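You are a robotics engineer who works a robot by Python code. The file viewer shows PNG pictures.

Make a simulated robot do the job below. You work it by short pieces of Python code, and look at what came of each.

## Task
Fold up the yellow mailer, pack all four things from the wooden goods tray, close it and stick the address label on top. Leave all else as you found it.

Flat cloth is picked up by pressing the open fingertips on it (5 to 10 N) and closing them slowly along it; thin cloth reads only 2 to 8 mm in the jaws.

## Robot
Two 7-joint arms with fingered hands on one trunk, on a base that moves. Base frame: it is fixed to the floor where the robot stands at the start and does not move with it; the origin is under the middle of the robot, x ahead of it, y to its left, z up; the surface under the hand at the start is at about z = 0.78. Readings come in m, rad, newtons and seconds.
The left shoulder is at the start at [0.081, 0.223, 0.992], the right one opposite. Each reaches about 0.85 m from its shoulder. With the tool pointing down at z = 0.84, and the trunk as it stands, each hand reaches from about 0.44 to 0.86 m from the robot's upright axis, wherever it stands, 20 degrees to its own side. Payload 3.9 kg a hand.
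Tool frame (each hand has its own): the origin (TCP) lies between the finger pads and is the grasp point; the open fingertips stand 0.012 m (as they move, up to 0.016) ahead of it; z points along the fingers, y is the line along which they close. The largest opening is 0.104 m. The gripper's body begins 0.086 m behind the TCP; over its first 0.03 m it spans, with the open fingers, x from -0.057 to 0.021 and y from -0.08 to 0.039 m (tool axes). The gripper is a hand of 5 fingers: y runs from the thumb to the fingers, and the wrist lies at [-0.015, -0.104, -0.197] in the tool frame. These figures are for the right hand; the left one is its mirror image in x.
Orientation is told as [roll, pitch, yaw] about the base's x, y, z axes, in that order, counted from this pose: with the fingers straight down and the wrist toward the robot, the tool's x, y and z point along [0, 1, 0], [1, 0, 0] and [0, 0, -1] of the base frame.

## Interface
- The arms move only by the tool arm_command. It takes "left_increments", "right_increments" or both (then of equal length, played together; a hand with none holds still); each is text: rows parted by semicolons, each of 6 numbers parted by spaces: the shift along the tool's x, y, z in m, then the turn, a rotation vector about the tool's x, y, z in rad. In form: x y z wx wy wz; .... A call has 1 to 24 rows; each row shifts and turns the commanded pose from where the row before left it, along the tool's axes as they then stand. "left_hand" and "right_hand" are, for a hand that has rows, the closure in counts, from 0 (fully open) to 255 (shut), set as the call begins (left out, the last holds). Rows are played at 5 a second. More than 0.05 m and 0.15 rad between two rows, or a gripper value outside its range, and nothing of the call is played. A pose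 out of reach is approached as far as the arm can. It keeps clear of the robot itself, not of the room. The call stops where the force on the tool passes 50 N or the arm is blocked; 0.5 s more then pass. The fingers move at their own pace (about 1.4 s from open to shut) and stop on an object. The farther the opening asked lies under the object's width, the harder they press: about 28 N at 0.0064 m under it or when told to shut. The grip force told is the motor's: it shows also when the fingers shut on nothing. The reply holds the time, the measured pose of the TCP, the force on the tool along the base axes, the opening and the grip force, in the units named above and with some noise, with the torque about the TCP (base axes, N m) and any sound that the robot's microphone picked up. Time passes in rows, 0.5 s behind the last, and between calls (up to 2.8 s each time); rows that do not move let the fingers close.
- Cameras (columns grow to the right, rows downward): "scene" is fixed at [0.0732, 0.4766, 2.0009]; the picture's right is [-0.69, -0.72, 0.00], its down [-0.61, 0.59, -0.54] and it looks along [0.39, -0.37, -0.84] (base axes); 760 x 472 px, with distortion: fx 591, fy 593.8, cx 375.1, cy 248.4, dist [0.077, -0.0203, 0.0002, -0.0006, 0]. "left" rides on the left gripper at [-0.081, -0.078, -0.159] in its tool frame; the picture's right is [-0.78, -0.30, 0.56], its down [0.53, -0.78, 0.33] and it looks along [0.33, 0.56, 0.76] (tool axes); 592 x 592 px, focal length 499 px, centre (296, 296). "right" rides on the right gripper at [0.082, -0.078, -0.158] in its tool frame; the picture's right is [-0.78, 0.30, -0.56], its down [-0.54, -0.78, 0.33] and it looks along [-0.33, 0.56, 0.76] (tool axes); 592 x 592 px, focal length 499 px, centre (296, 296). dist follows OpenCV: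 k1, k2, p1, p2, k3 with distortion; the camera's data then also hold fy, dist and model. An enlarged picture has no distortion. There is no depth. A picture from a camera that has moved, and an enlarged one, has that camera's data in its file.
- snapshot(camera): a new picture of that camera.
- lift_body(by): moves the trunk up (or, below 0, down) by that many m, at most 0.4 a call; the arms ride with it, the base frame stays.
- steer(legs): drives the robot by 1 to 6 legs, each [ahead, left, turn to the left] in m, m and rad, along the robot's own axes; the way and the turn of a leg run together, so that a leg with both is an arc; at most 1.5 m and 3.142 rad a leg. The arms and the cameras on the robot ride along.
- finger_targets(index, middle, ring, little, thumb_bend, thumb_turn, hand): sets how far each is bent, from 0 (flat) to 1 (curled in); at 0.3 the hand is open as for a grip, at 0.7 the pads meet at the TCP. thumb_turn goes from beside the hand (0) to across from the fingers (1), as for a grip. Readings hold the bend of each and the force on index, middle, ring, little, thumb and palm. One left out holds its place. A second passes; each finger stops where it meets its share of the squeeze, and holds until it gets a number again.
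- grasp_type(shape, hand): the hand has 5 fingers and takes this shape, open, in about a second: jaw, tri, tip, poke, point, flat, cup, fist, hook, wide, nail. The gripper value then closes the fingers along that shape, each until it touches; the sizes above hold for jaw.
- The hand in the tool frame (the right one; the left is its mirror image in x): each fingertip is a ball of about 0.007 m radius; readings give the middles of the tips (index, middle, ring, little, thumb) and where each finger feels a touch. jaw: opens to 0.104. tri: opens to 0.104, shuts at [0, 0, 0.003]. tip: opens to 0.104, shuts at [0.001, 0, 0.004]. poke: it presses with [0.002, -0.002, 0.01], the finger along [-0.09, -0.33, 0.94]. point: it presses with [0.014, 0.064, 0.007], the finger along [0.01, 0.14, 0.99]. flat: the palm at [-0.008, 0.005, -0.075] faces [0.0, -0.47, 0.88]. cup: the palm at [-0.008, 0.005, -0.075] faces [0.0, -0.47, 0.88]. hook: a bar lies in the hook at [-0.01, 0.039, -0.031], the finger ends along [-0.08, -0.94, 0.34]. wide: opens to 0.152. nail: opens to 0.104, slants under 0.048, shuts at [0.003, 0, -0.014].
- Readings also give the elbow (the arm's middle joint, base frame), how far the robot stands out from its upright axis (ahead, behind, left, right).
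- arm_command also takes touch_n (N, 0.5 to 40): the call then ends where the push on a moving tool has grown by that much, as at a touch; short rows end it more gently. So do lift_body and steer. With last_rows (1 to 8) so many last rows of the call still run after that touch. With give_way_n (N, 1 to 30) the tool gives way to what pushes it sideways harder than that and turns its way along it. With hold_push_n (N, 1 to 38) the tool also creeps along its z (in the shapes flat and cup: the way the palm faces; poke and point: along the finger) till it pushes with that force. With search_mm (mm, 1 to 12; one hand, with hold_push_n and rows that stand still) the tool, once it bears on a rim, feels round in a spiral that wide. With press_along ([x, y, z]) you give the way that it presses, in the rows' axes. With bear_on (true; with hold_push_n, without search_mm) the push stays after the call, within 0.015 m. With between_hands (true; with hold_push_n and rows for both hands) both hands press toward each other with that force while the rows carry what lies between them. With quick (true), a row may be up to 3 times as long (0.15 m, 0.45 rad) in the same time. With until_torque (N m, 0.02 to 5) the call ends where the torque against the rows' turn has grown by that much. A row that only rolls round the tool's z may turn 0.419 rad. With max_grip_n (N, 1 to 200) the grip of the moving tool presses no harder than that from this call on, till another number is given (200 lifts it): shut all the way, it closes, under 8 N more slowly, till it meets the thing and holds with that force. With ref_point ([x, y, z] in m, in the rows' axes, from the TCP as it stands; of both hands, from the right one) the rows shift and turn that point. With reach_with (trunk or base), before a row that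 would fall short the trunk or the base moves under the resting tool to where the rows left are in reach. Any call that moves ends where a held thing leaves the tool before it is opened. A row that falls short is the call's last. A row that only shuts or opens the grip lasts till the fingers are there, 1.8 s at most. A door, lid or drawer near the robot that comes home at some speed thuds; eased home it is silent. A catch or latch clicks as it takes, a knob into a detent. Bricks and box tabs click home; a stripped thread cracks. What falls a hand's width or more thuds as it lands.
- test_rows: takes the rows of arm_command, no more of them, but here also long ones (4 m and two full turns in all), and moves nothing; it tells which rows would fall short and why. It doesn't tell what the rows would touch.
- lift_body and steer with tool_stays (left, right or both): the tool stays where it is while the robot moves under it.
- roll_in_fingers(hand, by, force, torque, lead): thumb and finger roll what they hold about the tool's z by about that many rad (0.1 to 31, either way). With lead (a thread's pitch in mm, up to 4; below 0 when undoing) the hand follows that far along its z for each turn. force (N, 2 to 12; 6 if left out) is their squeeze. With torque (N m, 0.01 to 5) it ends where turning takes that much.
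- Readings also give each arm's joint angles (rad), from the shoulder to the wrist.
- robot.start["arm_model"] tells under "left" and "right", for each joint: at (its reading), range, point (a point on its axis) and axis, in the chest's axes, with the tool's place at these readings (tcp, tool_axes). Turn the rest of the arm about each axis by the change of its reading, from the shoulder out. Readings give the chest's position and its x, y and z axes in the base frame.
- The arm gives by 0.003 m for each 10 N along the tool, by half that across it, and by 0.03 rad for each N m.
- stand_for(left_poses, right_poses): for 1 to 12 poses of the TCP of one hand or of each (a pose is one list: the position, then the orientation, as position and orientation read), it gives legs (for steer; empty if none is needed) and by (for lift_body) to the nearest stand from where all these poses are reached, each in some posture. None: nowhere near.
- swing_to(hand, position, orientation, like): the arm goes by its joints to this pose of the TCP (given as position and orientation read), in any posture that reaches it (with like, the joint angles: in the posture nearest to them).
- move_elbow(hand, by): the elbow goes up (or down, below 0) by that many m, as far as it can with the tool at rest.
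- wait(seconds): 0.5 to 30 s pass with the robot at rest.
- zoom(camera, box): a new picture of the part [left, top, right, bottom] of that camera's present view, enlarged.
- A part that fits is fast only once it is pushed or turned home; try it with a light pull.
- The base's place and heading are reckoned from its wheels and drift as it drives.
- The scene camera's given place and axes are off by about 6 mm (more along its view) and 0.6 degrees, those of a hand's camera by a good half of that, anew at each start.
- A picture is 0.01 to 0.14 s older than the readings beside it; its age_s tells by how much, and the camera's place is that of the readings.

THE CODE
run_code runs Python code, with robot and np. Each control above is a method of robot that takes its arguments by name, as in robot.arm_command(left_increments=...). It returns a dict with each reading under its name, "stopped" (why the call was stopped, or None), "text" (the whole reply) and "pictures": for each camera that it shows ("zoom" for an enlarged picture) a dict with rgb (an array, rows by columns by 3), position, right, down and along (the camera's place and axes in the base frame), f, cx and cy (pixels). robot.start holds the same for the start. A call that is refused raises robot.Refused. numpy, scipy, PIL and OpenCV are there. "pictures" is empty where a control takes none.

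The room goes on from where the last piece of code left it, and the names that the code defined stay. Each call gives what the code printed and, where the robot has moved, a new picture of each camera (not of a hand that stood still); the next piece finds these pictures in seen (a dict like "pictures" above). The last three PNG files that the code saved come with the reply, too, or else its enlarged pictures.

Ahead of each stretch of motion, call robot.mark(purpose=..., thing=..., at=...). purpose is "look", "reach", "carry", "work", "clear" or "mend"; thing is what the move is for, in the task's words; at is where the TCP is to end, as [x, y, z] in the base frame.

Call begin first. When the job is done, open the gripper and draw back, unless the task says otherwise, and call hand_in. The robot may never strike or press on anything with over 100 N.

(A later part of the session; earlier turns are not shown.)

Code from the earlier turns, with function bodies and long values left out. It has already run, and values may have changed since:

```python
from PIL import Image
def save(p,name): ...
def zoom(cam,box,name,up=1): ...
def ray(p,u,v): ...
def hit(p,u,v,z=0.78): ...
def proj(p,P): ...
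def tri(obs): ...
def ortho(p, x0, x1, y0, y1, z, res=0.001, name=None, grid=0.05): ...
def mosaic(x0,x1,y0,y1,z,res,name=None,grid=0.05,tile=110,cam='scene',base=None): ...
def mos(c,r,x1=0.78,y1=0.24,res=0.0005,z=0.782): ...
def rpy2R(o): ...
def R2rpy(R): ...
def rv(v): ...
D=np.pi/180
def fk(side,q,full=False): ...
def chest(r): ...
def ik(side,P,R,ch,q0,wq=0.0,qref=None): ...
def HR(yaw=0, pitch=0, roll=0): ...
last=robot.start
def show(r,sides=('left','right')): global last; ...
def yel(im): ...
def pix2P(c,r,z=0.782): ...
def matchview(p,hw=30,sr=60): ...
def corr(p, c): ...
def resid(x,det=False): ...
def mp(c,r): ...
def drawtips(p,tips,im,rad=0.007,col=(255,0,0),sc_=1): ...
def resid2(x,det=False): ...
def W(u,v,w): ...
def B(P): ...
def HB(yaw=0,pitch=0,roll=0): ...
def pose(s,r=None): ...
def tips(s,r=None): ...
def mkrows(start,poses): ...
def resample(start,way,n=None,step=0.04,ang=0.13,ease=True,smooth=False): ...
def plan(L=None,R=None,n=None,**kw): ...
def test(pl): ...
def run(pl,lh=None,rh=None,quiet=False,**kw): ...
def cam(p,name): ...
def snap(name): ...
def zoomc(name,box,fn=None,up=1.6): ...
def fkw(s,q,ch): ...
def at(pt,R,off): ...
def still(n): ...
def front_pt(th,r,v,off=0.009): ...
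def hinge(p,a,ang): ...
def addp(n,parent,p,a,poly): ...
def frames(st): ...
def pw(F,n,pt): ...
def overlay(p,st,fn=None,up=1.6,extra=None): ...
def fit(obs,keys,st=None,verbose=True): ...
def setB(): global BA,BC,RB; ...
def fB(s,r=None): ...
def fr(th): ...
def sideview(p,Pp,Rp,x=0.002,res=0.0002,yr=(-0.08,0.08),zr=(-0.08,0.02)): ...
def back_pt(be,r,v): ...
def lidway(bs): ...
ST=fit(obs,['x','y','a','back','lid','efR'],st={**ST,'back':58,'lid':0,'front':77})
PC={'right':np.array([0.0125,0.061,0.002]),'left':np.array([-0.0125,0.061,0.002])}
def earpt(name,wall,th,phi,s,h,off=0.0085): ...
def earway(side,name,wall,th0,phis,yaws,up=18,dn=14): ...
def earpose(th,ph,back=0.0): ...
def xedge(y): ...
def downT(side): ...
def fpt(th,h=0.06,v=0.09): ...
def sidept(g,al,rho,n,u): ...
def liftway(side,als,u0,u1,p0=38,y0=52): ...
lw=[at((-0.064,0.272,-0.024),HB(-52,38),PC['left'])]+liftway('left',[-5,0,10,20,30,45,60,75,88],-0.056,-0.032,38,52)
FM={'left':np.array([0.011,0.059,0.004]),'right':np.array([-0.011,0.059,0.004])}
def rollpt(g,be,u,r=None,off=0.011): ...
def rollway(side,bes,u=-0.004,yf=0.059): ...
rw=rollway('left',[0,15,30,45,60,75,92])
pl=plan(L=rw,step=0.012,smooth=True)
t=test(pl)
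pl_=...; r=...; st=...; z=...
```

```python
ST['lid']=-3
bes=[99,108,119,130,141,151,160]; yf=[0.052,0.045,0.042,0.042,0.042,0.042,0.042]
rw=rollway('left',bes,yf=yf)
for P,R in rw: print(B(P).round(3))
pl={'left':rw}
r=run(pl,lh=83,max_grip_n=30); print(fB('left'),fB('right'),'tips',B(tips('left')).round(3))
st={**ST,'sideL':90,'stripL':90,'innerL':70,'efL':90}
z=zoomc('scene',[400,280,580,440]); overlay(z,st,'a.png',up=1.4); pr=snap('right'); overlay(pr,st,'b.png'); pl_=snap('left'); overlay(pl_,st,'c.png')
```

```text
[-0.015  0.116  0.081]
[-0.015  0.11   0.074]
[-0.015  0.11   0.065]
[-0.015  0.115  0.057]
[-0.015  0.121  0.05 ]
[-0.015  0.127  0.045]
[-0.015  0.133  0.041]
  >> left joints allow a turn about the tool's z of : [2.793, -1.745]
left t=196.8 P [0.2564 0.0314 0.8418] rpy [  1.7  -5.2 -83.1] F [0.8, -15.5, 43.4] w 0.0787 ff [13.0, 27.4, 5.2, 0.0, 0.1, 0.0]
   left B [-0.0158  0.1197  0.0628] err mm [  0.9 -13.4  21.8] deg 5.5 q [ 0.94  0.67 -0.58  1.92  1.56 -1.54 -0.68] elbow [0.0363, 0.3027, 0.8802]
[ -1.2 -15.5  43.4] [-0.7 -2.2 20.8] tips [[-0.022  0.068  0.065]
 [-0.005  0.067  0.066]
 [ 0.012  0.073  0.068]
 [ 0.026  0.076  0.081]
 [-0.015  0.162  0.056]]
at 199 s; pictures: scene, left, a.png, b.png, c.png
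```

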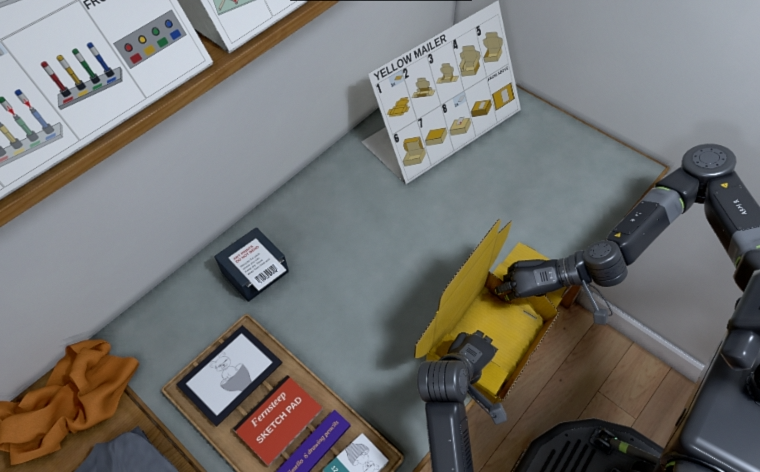

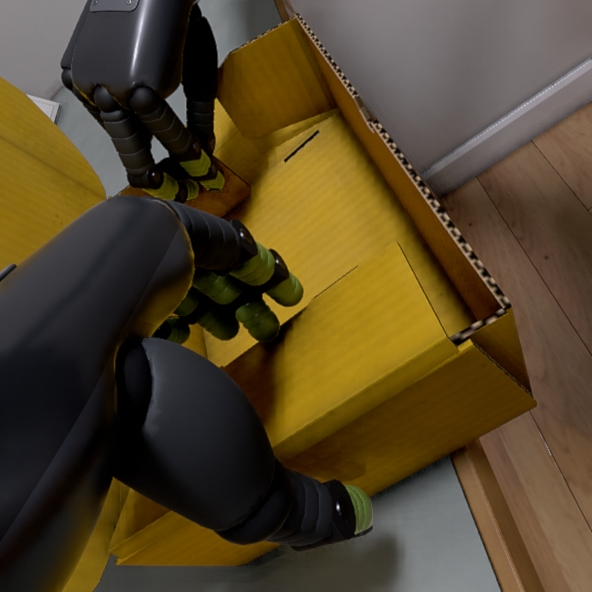

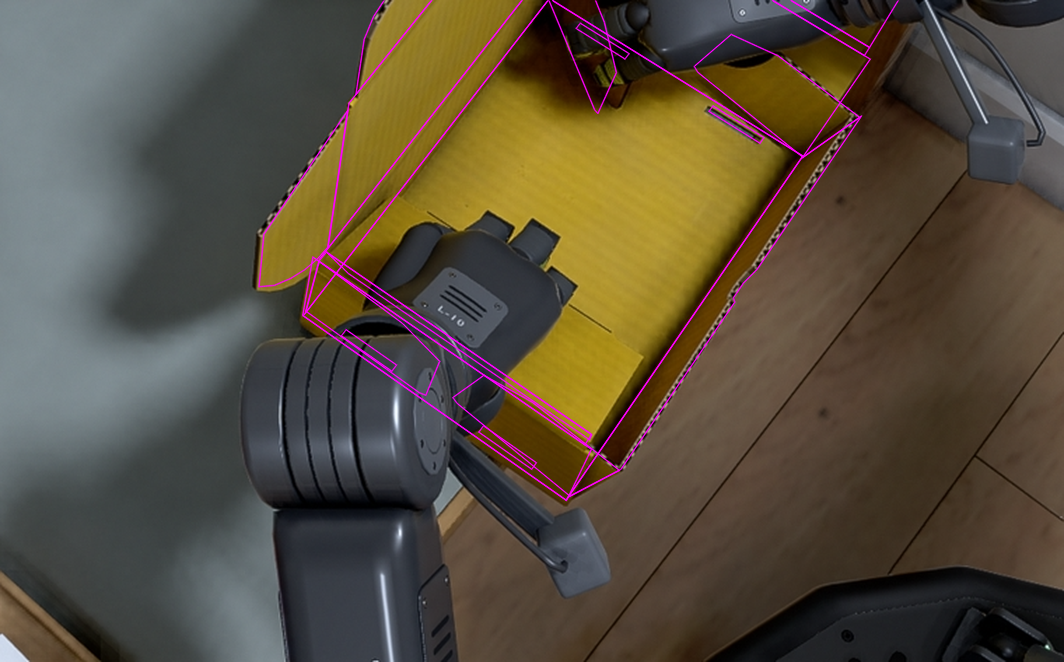

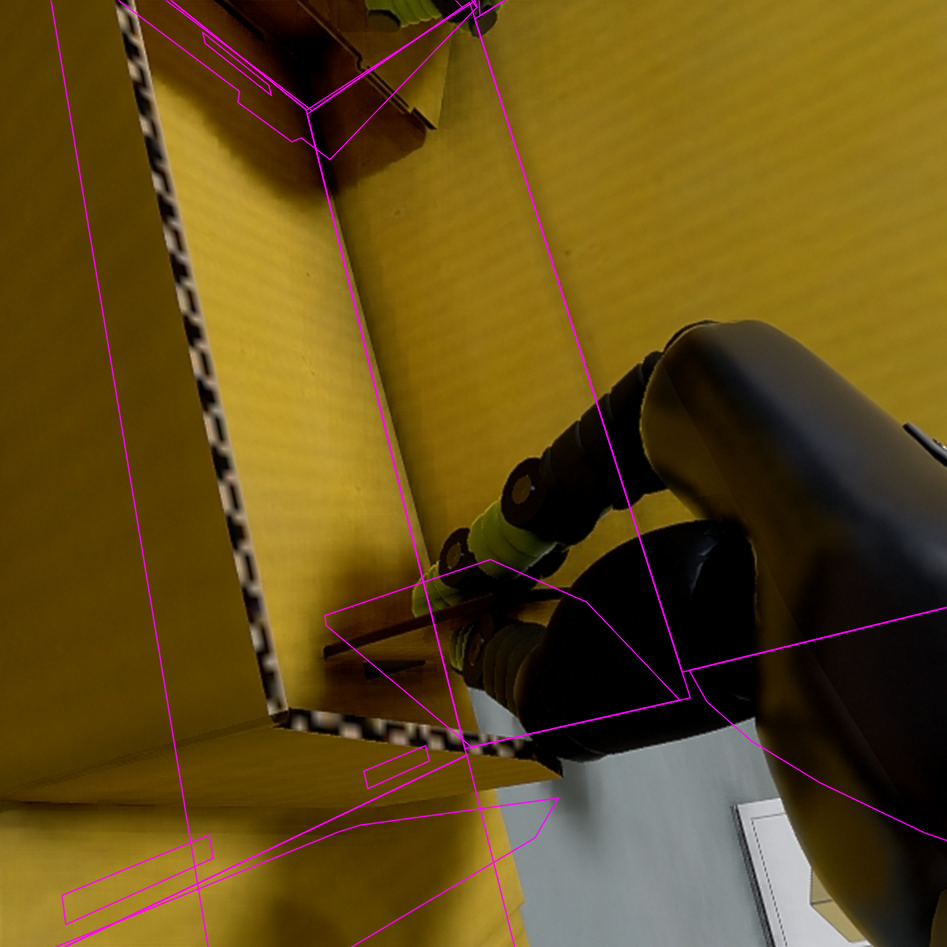

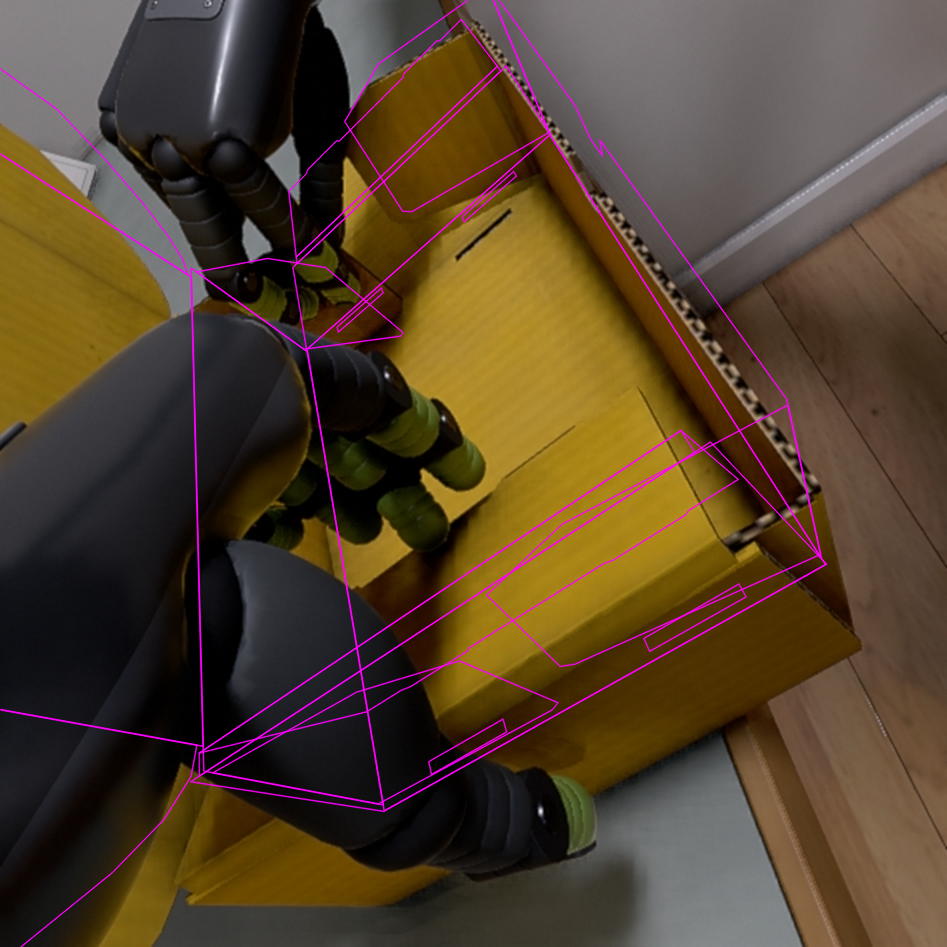

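```python
z=zoomc('scene',[390,200,600,430],'a.png',up=1.5); pr=snap('right'); pl_=snap('left')
Image.fromarray(np.asarray(pr['rgb']).astype(np.uint8)).resize((950,950),Image.LANCZOS).save('b.png')
z2=zoomc('right',[120,0,340,140],'c.png',up=1.6)
print(last['text'])
```

```text
clock: 196.8
left_position: [0.2564, 0.0314, 0.8418]
left_orientation: [0.03, -0.091, -1.451]
left_contact_force: [0.8, -15.5, 43.4]
left_wrist_torque: [-2.28, -0.53, -0.13]
left_gripper_width: 0.0787
left_gripper_force: 0.1
left_shape: jaw
left_bend: [0.37, 0.35, 0.4, 0.43, 0.41, 0.99]
left_finger forces: [13.0, 27.4, 5.2, 0.0, 0.1, 0.0]
left_fingertips: [[-0.0058, 0.0513, 0.0026], [0.011, 0.0529, 0.0019], [0.0277, 0.0469, -0.0005], [0.0426, 0.0447, -0.0127], [0.0, -0.043, 0.0027]]
left_touch: [[-0.0056, 0.0495, 0.0062], [0.007, 0.055, 0.0099], [0.0305, 0.047, 0.007], -, -]
left_joint angles: [0.939, 0.67, -0.578, 1.918, 1.564, -1.536, -0.675]
left_elbow: [0.0363, 0.3027, 0.8802]
right_position: [0.3264, -0.1683, 0.8209]
right_orientation: [-0.383, -0.306, 1.079]
right_contact_force: [-0.4, -2.3, 20.8]
right_still pressing with: 21
right_wrist_torque: [-0.04, -0.03, -0.05]
right_gripper_width: 0.0
right_gripper_force: 27.9
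right_shape: tri
right_bend: [0.7, 0.7, 1.0, 1.0, 0.69, 1.0]
right_finger forces: [15.0, 13.8, 0.0, 0.1, 30.2, 0.1]
right_fingertips: [[0.0092, 0.0009, 0.004], [-0.0091, 0.0057, 0.0032], [-0.025, -0.0041, -0.0661], [-0.0364, -0.0052, -0.0709], [-0.0046, -0.007, 0.0004]]
right_touch: [[0.0077, -0.0019, 0.0032], [-0.0098, 0.0019, 0.0021], -, -, [-0.0035, -0.0017, 0.0019]]
right_joint angles: [1.522, 0.916, -1.677, 2.293, 0.358, -0.887, 0.798]
right_elbow: [0.1748, -0.5764, 1.0108]
left joints allow a turn about the tool's z of: [2.793, -1.745]
trunk travel left (down, up): [-0.18, 0.212]
robot x, y, heading: [-0.154, -0.1479, 0.147]
stands out: [0.501, 0.425, 0.495, 0.539]
chest position: [-0.142, -0.1475, 1.0621]
chest axes: [[0.9774, 0.1425, -0.1559], [-0.1438, 0.9896, 0.0028], [0.1547, 0.0197, 0.9878]]
at 199 s; pictures: a.png, b.png, c.png
```

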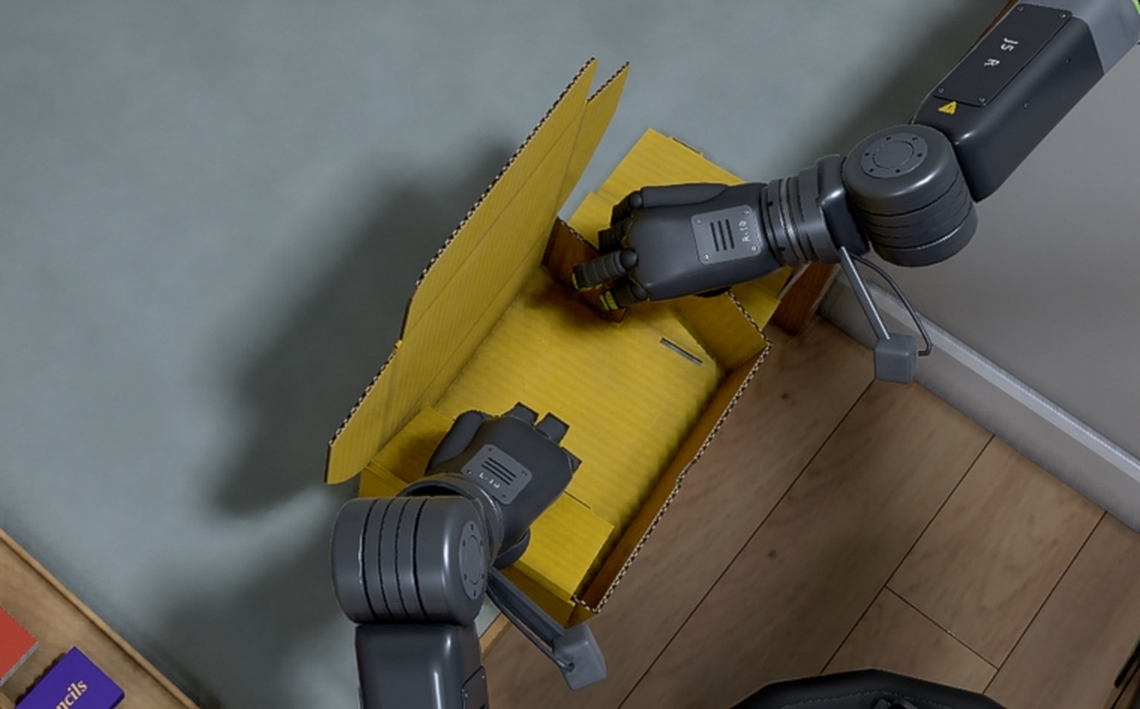

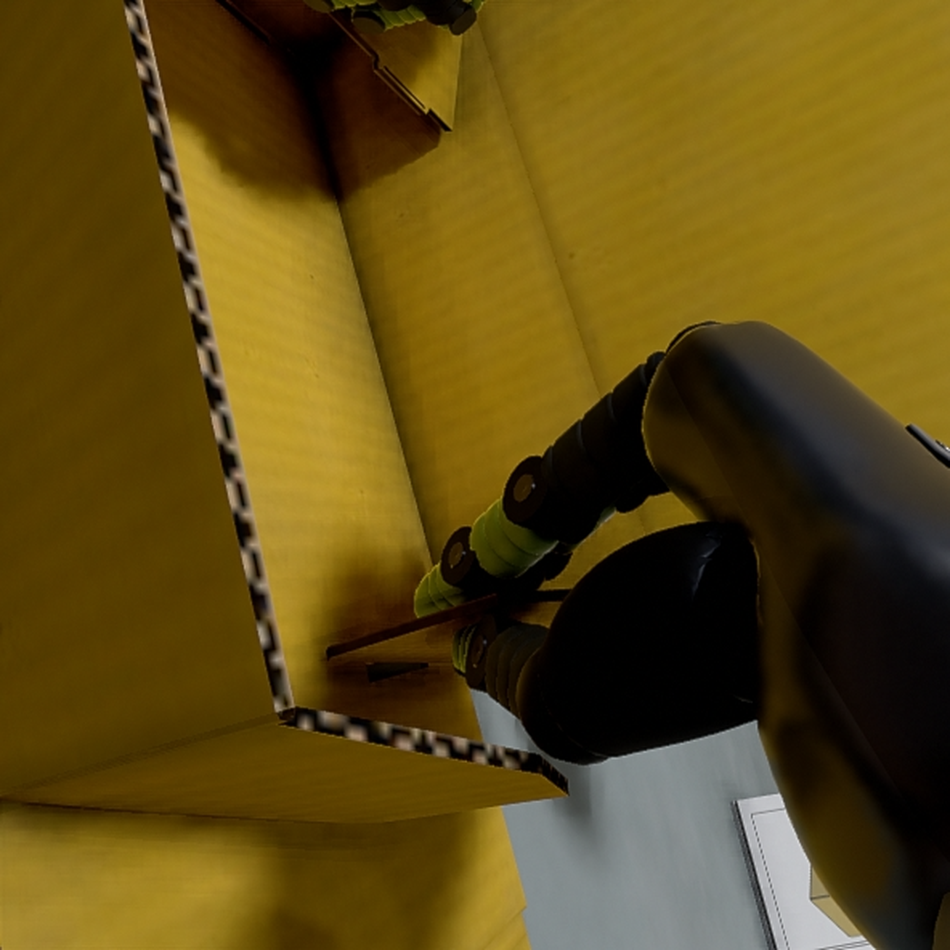

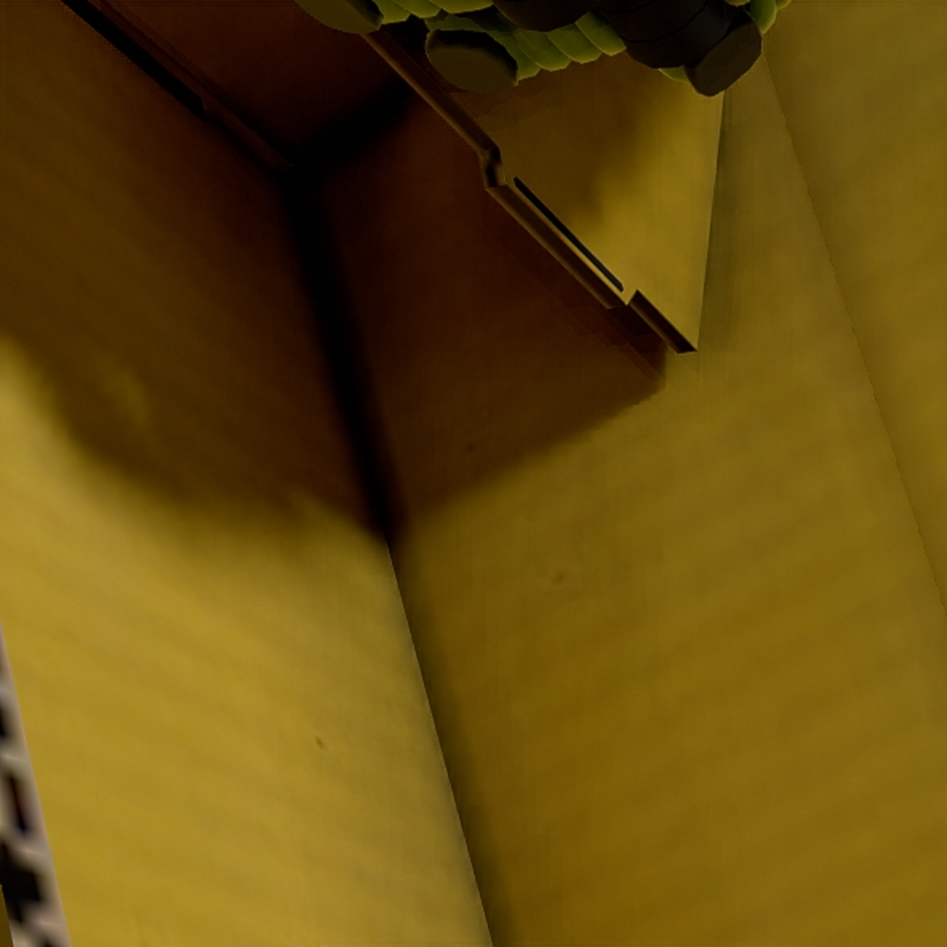

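```python
kz=1/1.5; kb=592/950
obs=[(z,'floor',(-0.0265,-0.115),(661*kz,340*kz)),(z,'floor',(-0.058,-0.115),(701*kz,363*kz)),(z,'innerR',(0.0733,-0.2723),(650*kz,129*kz)),(z,'sideR',(0.0803,-0.195),(590*kz,192*kz)),
(z,'front',(-0.152,-0.118),(770*kz,343*kz)),(z,'front',(-0.152,0.118),(596*kz,611*kz)),(z,'innerL',(-0.0733,0.2723),(614*kz,525*kz)),(z,'innerL',(0.0733,0.2723),(428*kz,405*kz)),
(z,'back',(0.153,-0.118),(560*kz,219*kz)),(z,'lid',(0.3077,0.111),(402*kz,342*kz)),(z,'ebR',(0.085,-0.1926),(621*kz,322*kz)),(pr,'innerL',(0.0733,0.2723),(452*kb,130*kb)),(pr,'front',(-0.152,-0.118),(283*kb,712*kb))]
st=fit(obs,['x','y','a','front','back','lid','innerL','sideL','ebR','tu'],{**ST,'sideL':88,'stripL':60,'innerL':60})
overlay(z,st,'a.png',up=1.5); overlay(pr,st,'b.png'); overlay(pl_,st,'c.png')
```

```text
{'x': 0.2918, 'y': -0.0635, 'a': 8.4468, 'front': 79.3004, 'back': 95.1531, 'lid': -5.7679, 'innerL': 55.7528, 'sideL': 86.2809, 'ebR': 94.7751, 'tu': 0.821} res mm [ 0.6  0.7 -0.7  0.8 -1.1  0.8  0.5  0.3  0.3 -0.4 -0.2 -1.  -0.1  0.5 -0.4 -0.4  1.  -1.6 -1.2  1.9 -0.1 -0.1  0.3  0.3 -0.5  1.6]
at 199 s; pictures: a.png, b.png, c.png
```

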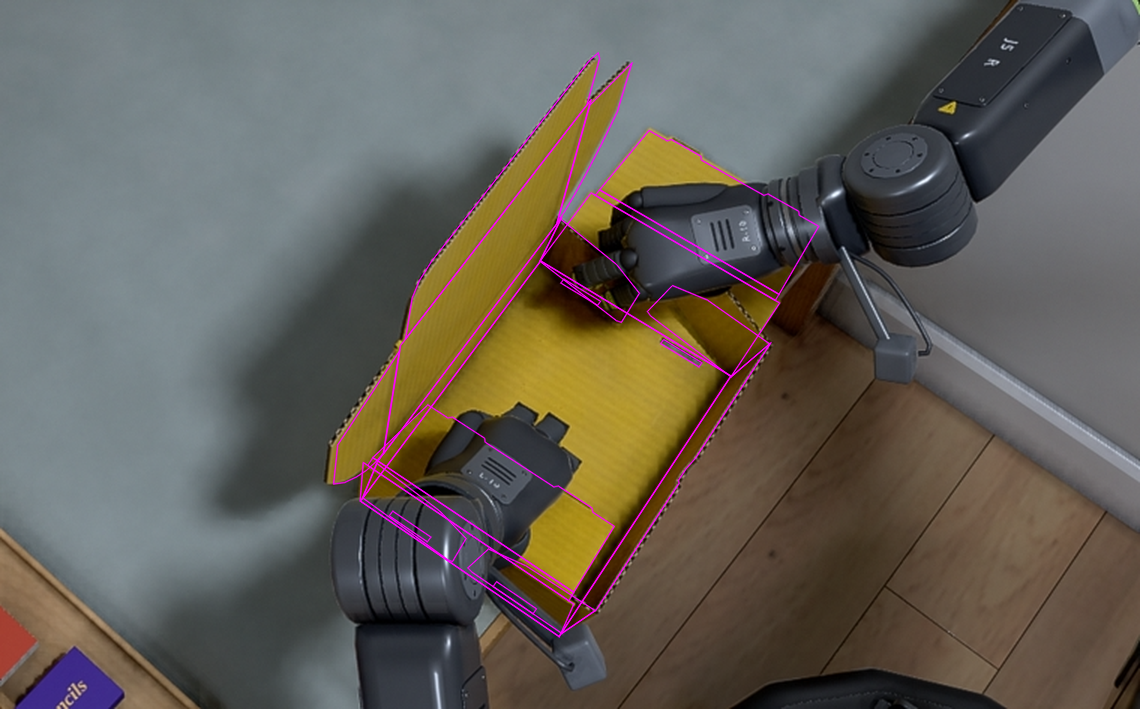

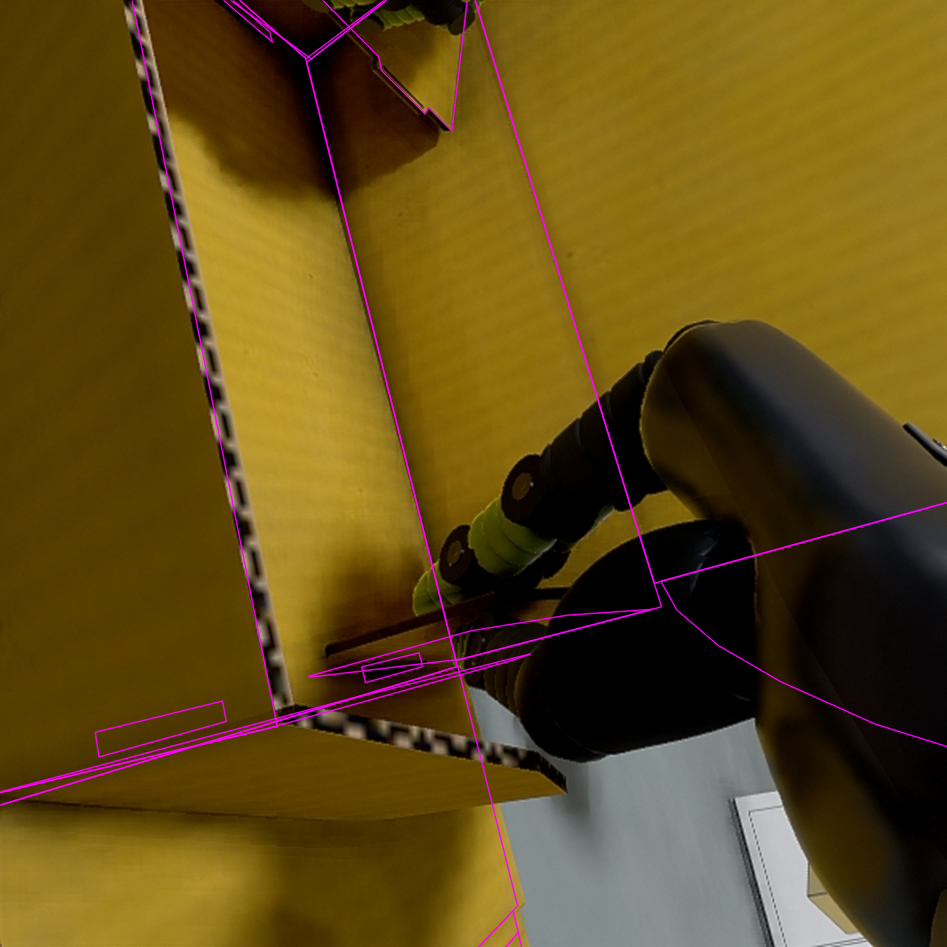

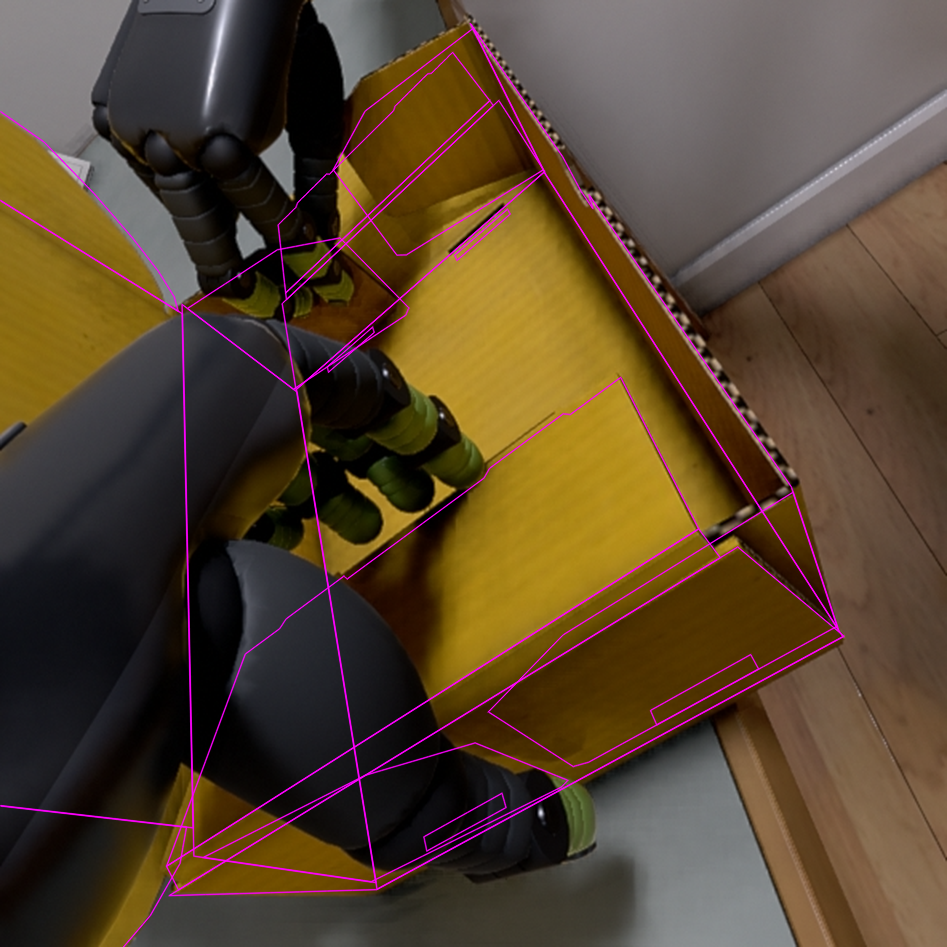

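```python
ST.update(st); ST['tu']=0; setB()
r=show(robot.wait(seconds=0.5))
print(B(tips('left')).round(4)); print(r['left_fingertips'],r['left_bend'],r['left_touch'] if 'left_touch' in r else None, r['left_wrist_torque'])
print('R',B(pose('right')[0]),r['right_fingertips'])
F=frames(ST); print('inner tip',B(pw(F,'innerL',(0,0.2723))),'root',B(pw(F,'innerL',(0.0765,0.2013))),'back top',B(pw(F,'back',(0.153,0.118))))
z2=zoomc('scene',[405,325,465,375],'a.png',up=1.4); z3=zoomc('left',[60,420,260,592],'b.png',up=1.4); z4=zoomc('left',[380,240,560,420],'c.png',up=1.4)
```

```text
left t=199.6 P [0.2593 0.0312 0.8415] rpy [  1.4  -5.7 -83.2] F [-0.9, -0.6, 1.3] w 0.0794 ff [0.9, 0.1, 0.1, 0.1, 0.1, 0.0]
right t=199.6 P [ 0.3285 -0.1659  0.8208] rpy [-22.1 -17.6  62. ] F [-0.5, 1.2, 2.7] w 0.0 ff [8.4, 18.2, 0.0, 0.0, 25.4, 0.1]
[[-0.0262  0.0523  0.0633]
 [-0.0088  0.0517  0.0631]
 [ 0.0074  0.0528  0.0675]
 [ 0.0224  0.051   0.0817]
 [-0.017   0.1442  0.0547]]
[[-0.0067, 0.0462, 0.0036], [0.0107, 0.0463, 0.0043], [0.027, 0.0451, 0.0001], [0.0424, 0.0479, -0.0135], [-0.0001, -0.0463, 0.0032]] [0.4, 0.4, 0.41, 0.4, 0.39, 0.99] [[-0.0064, 0.0429, 0.0096], None, None, None, None] [-0.04, 0.01, 0.03]
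R [ 0.0212 -0.1067  0.0418] [[0.0086, -0.0006, 0.003], [-0.0087, 0.0091, 0.0043], [-0.025, -0.0041, -0.0661], [-0.0364, -0.0052, -0.0709], [-0.0061, -0.0062, 0.0002]]
inner tip [0.     0.0538 0.0532] root [0.0765 0.1196 0.0798] back top [0.0734 0.118  0.0742]
at 200 s; pictures: scene, left, a.png, b.png, c.png
```

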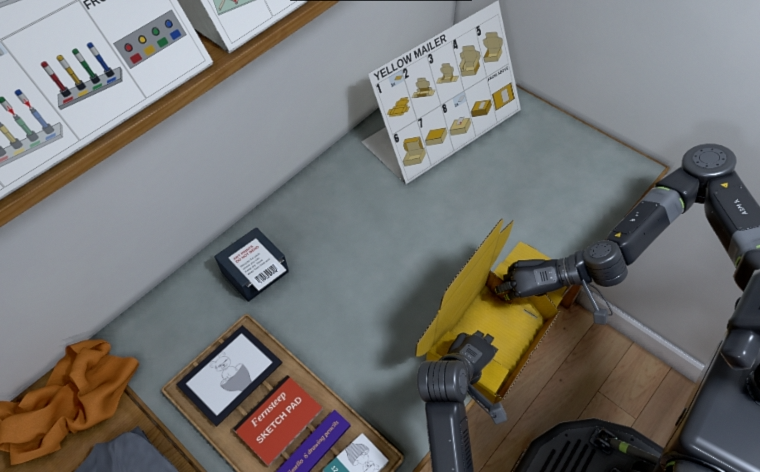

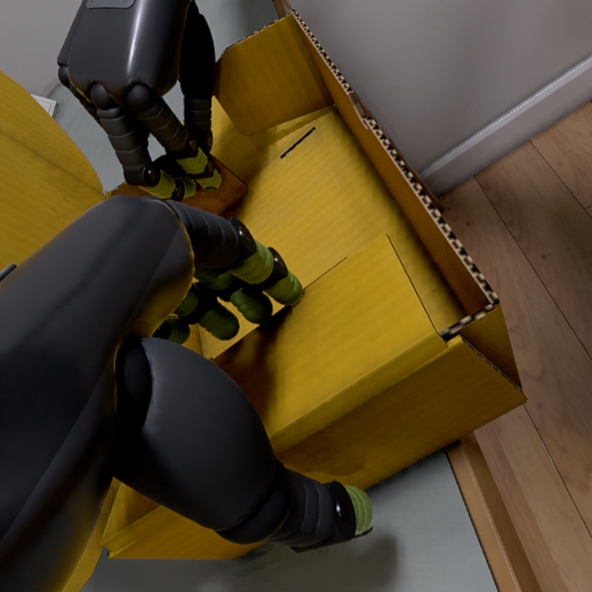

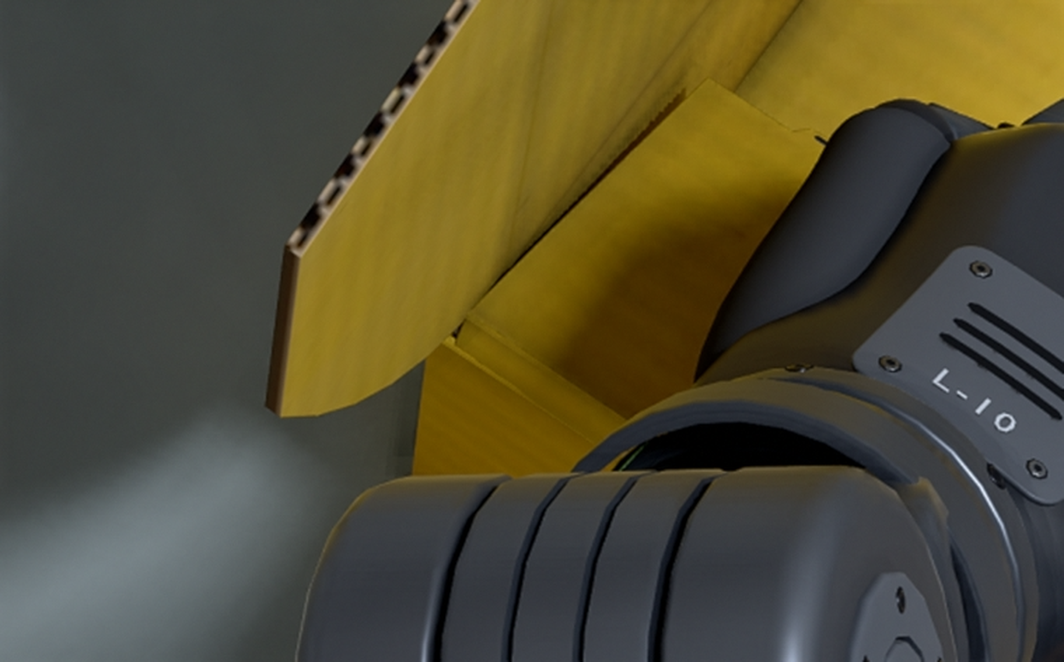

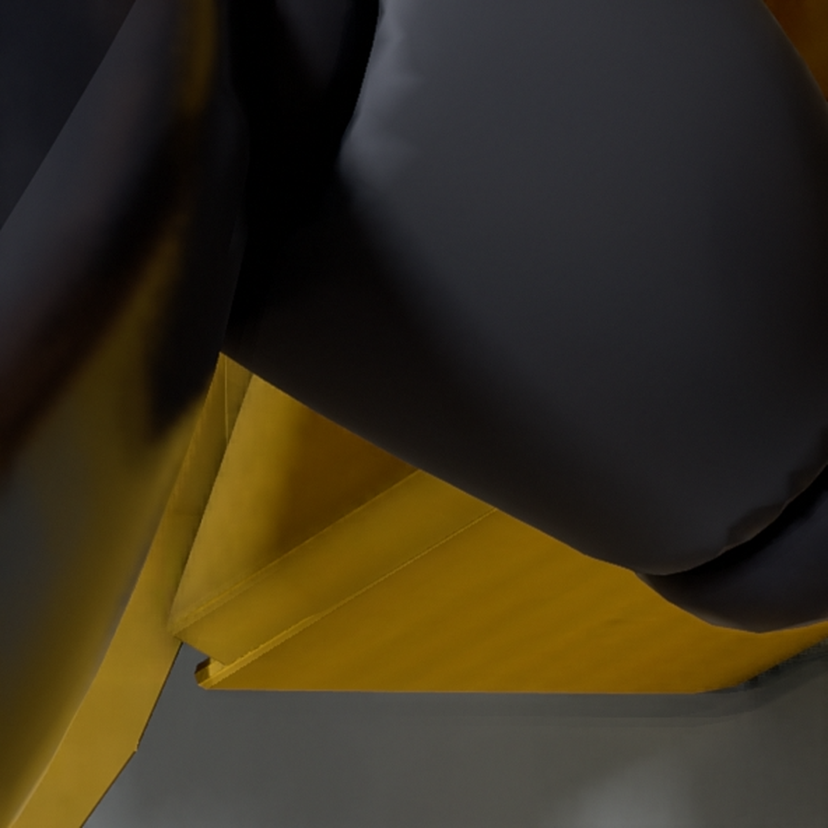

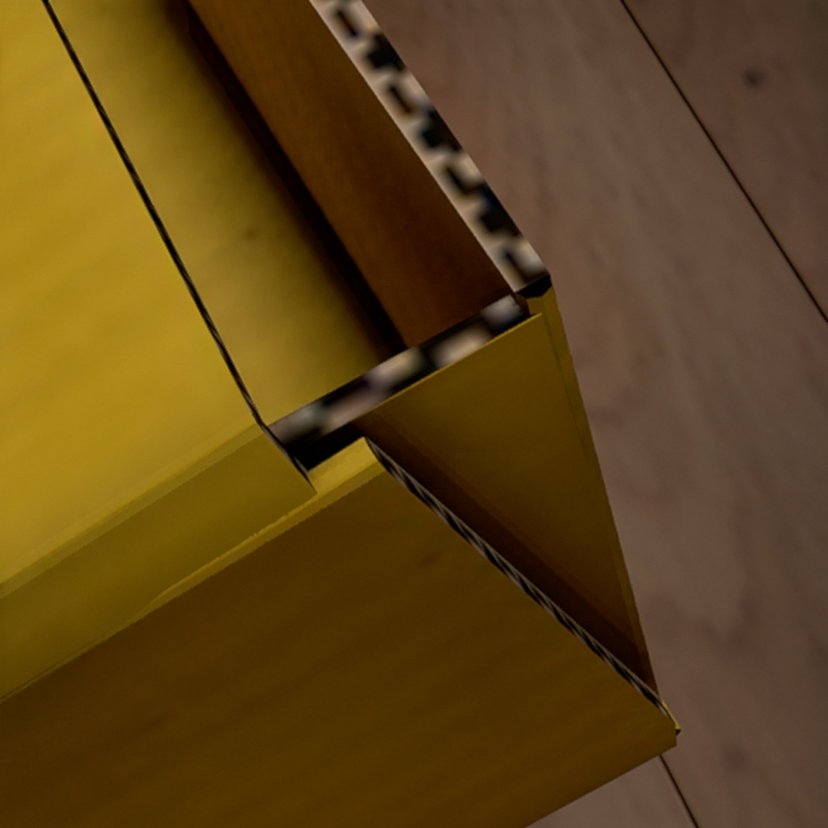

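```python
PRt,RRt=earpose(88.5,124); print(B(PRt),(R2rpy(RRt)/D).round(1))
FI=np.array([0.0107,0.0463,0.0043])
PLt,RLt=at((-0.006,0.069,0.076),HB(-90,3),FI)
print(B(PLt),B(pose('left')[0]))
pl=plan(L=[(PLt,RLt)],R=[(PRt,RRt)],n=6); t=test(pl)
robot.mark(purpose="mend",thing="back wall of the yellow mailer, clear of the inner wall",at=[float(x) for x in PRt])
r=run(pl); print(fB('left'),fB('right'),B(tips('left')).round(3))
st={**ST,'back':88.5,'ebR':124,'innerL':45}
z=zoomc('scene',[390,200,600,430]); overlay(z,st,'a.png',up=1.5); pr=snap('right'); overlay(pr,st,'b.png'); pl_=snap('left'); overlay(pl_,st,'c.png')
```

```text
[ 0.0343 -0.0873  0.0477] [-20.8 -16.8  68.5]
[-0.0167  0.1155  0.0779] [-0.0183  0.0984  0.0625]
every row is in reach
left fingertips at the last pose, as now bent (base frame): [[0.258, 0.001, 0.855], [0.275, 0.004, 0.855], [0.291, 0.006, 0.859], [0.307, 0.007, 0.873], [0.251, 0.093, 0.851]]
right fingertips at the last pose, as now bent (base frame): [[0.334, -0.142, 0.819], [0.352, -0.141, 0.826], [0.331, -0.167, 0.891], [0.339, -0.174, 0.899], [0.343, -0.153, 0.824]]
  >> left joints allow a turn about the tool's z of : [2.618, -3.142]
  >> right joints allow a turn about the tool's z of : [1.396, -0.524]
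left t=201.3 P [0.2595 0.0487 0.856 ] rpy [ -0.2  -3.3 -81.6] F [0.7, -0.1, 1.2] w 0.0799 ff [0.5, 1.1, 0.0, 0.0, 0.0, 0.1]
right t=201.3 P [ 0.3403 -0.1445  0.8241] rpy [-20.7 -16.6  68. ] F [0.0, 0.7, 0.0] w 0.0 ff [11.7, 14.6, 0.0, 0.0, 26.3, 0.0]
   left B [-0.0155  0.1157  0.077 ] err mm [ 1.2  0.4 -0.9] deg 0.3 q [ 0.99  0.68 -0.57  1.91  1.59 -1.59 -0.62] elbow [0.0434, 0.3102, 0.8896]
   right B [ 0.036  -0.0873  0.0451] err mm [ 1.7  0.3 -2.6] deg 0.6 q [ 1.59  0.88 -1.7   2.21  0.51 -0.75  0.67] elbow [0.1842, -0.5621, 1.0203]
[ 0.7 -0.2  1.2] [0.1 0.7 0. ] [[-0.021  0.07   0.074]
 [-0.005  0.071  0.075]
 [ 0.011  0.071  0.079]
 [ 0.027  0.069  0.093]
 [-0.016  0.162  0.071]]
at 201 s; pictures: scene, right, left, a.png, b.png, c.png
```

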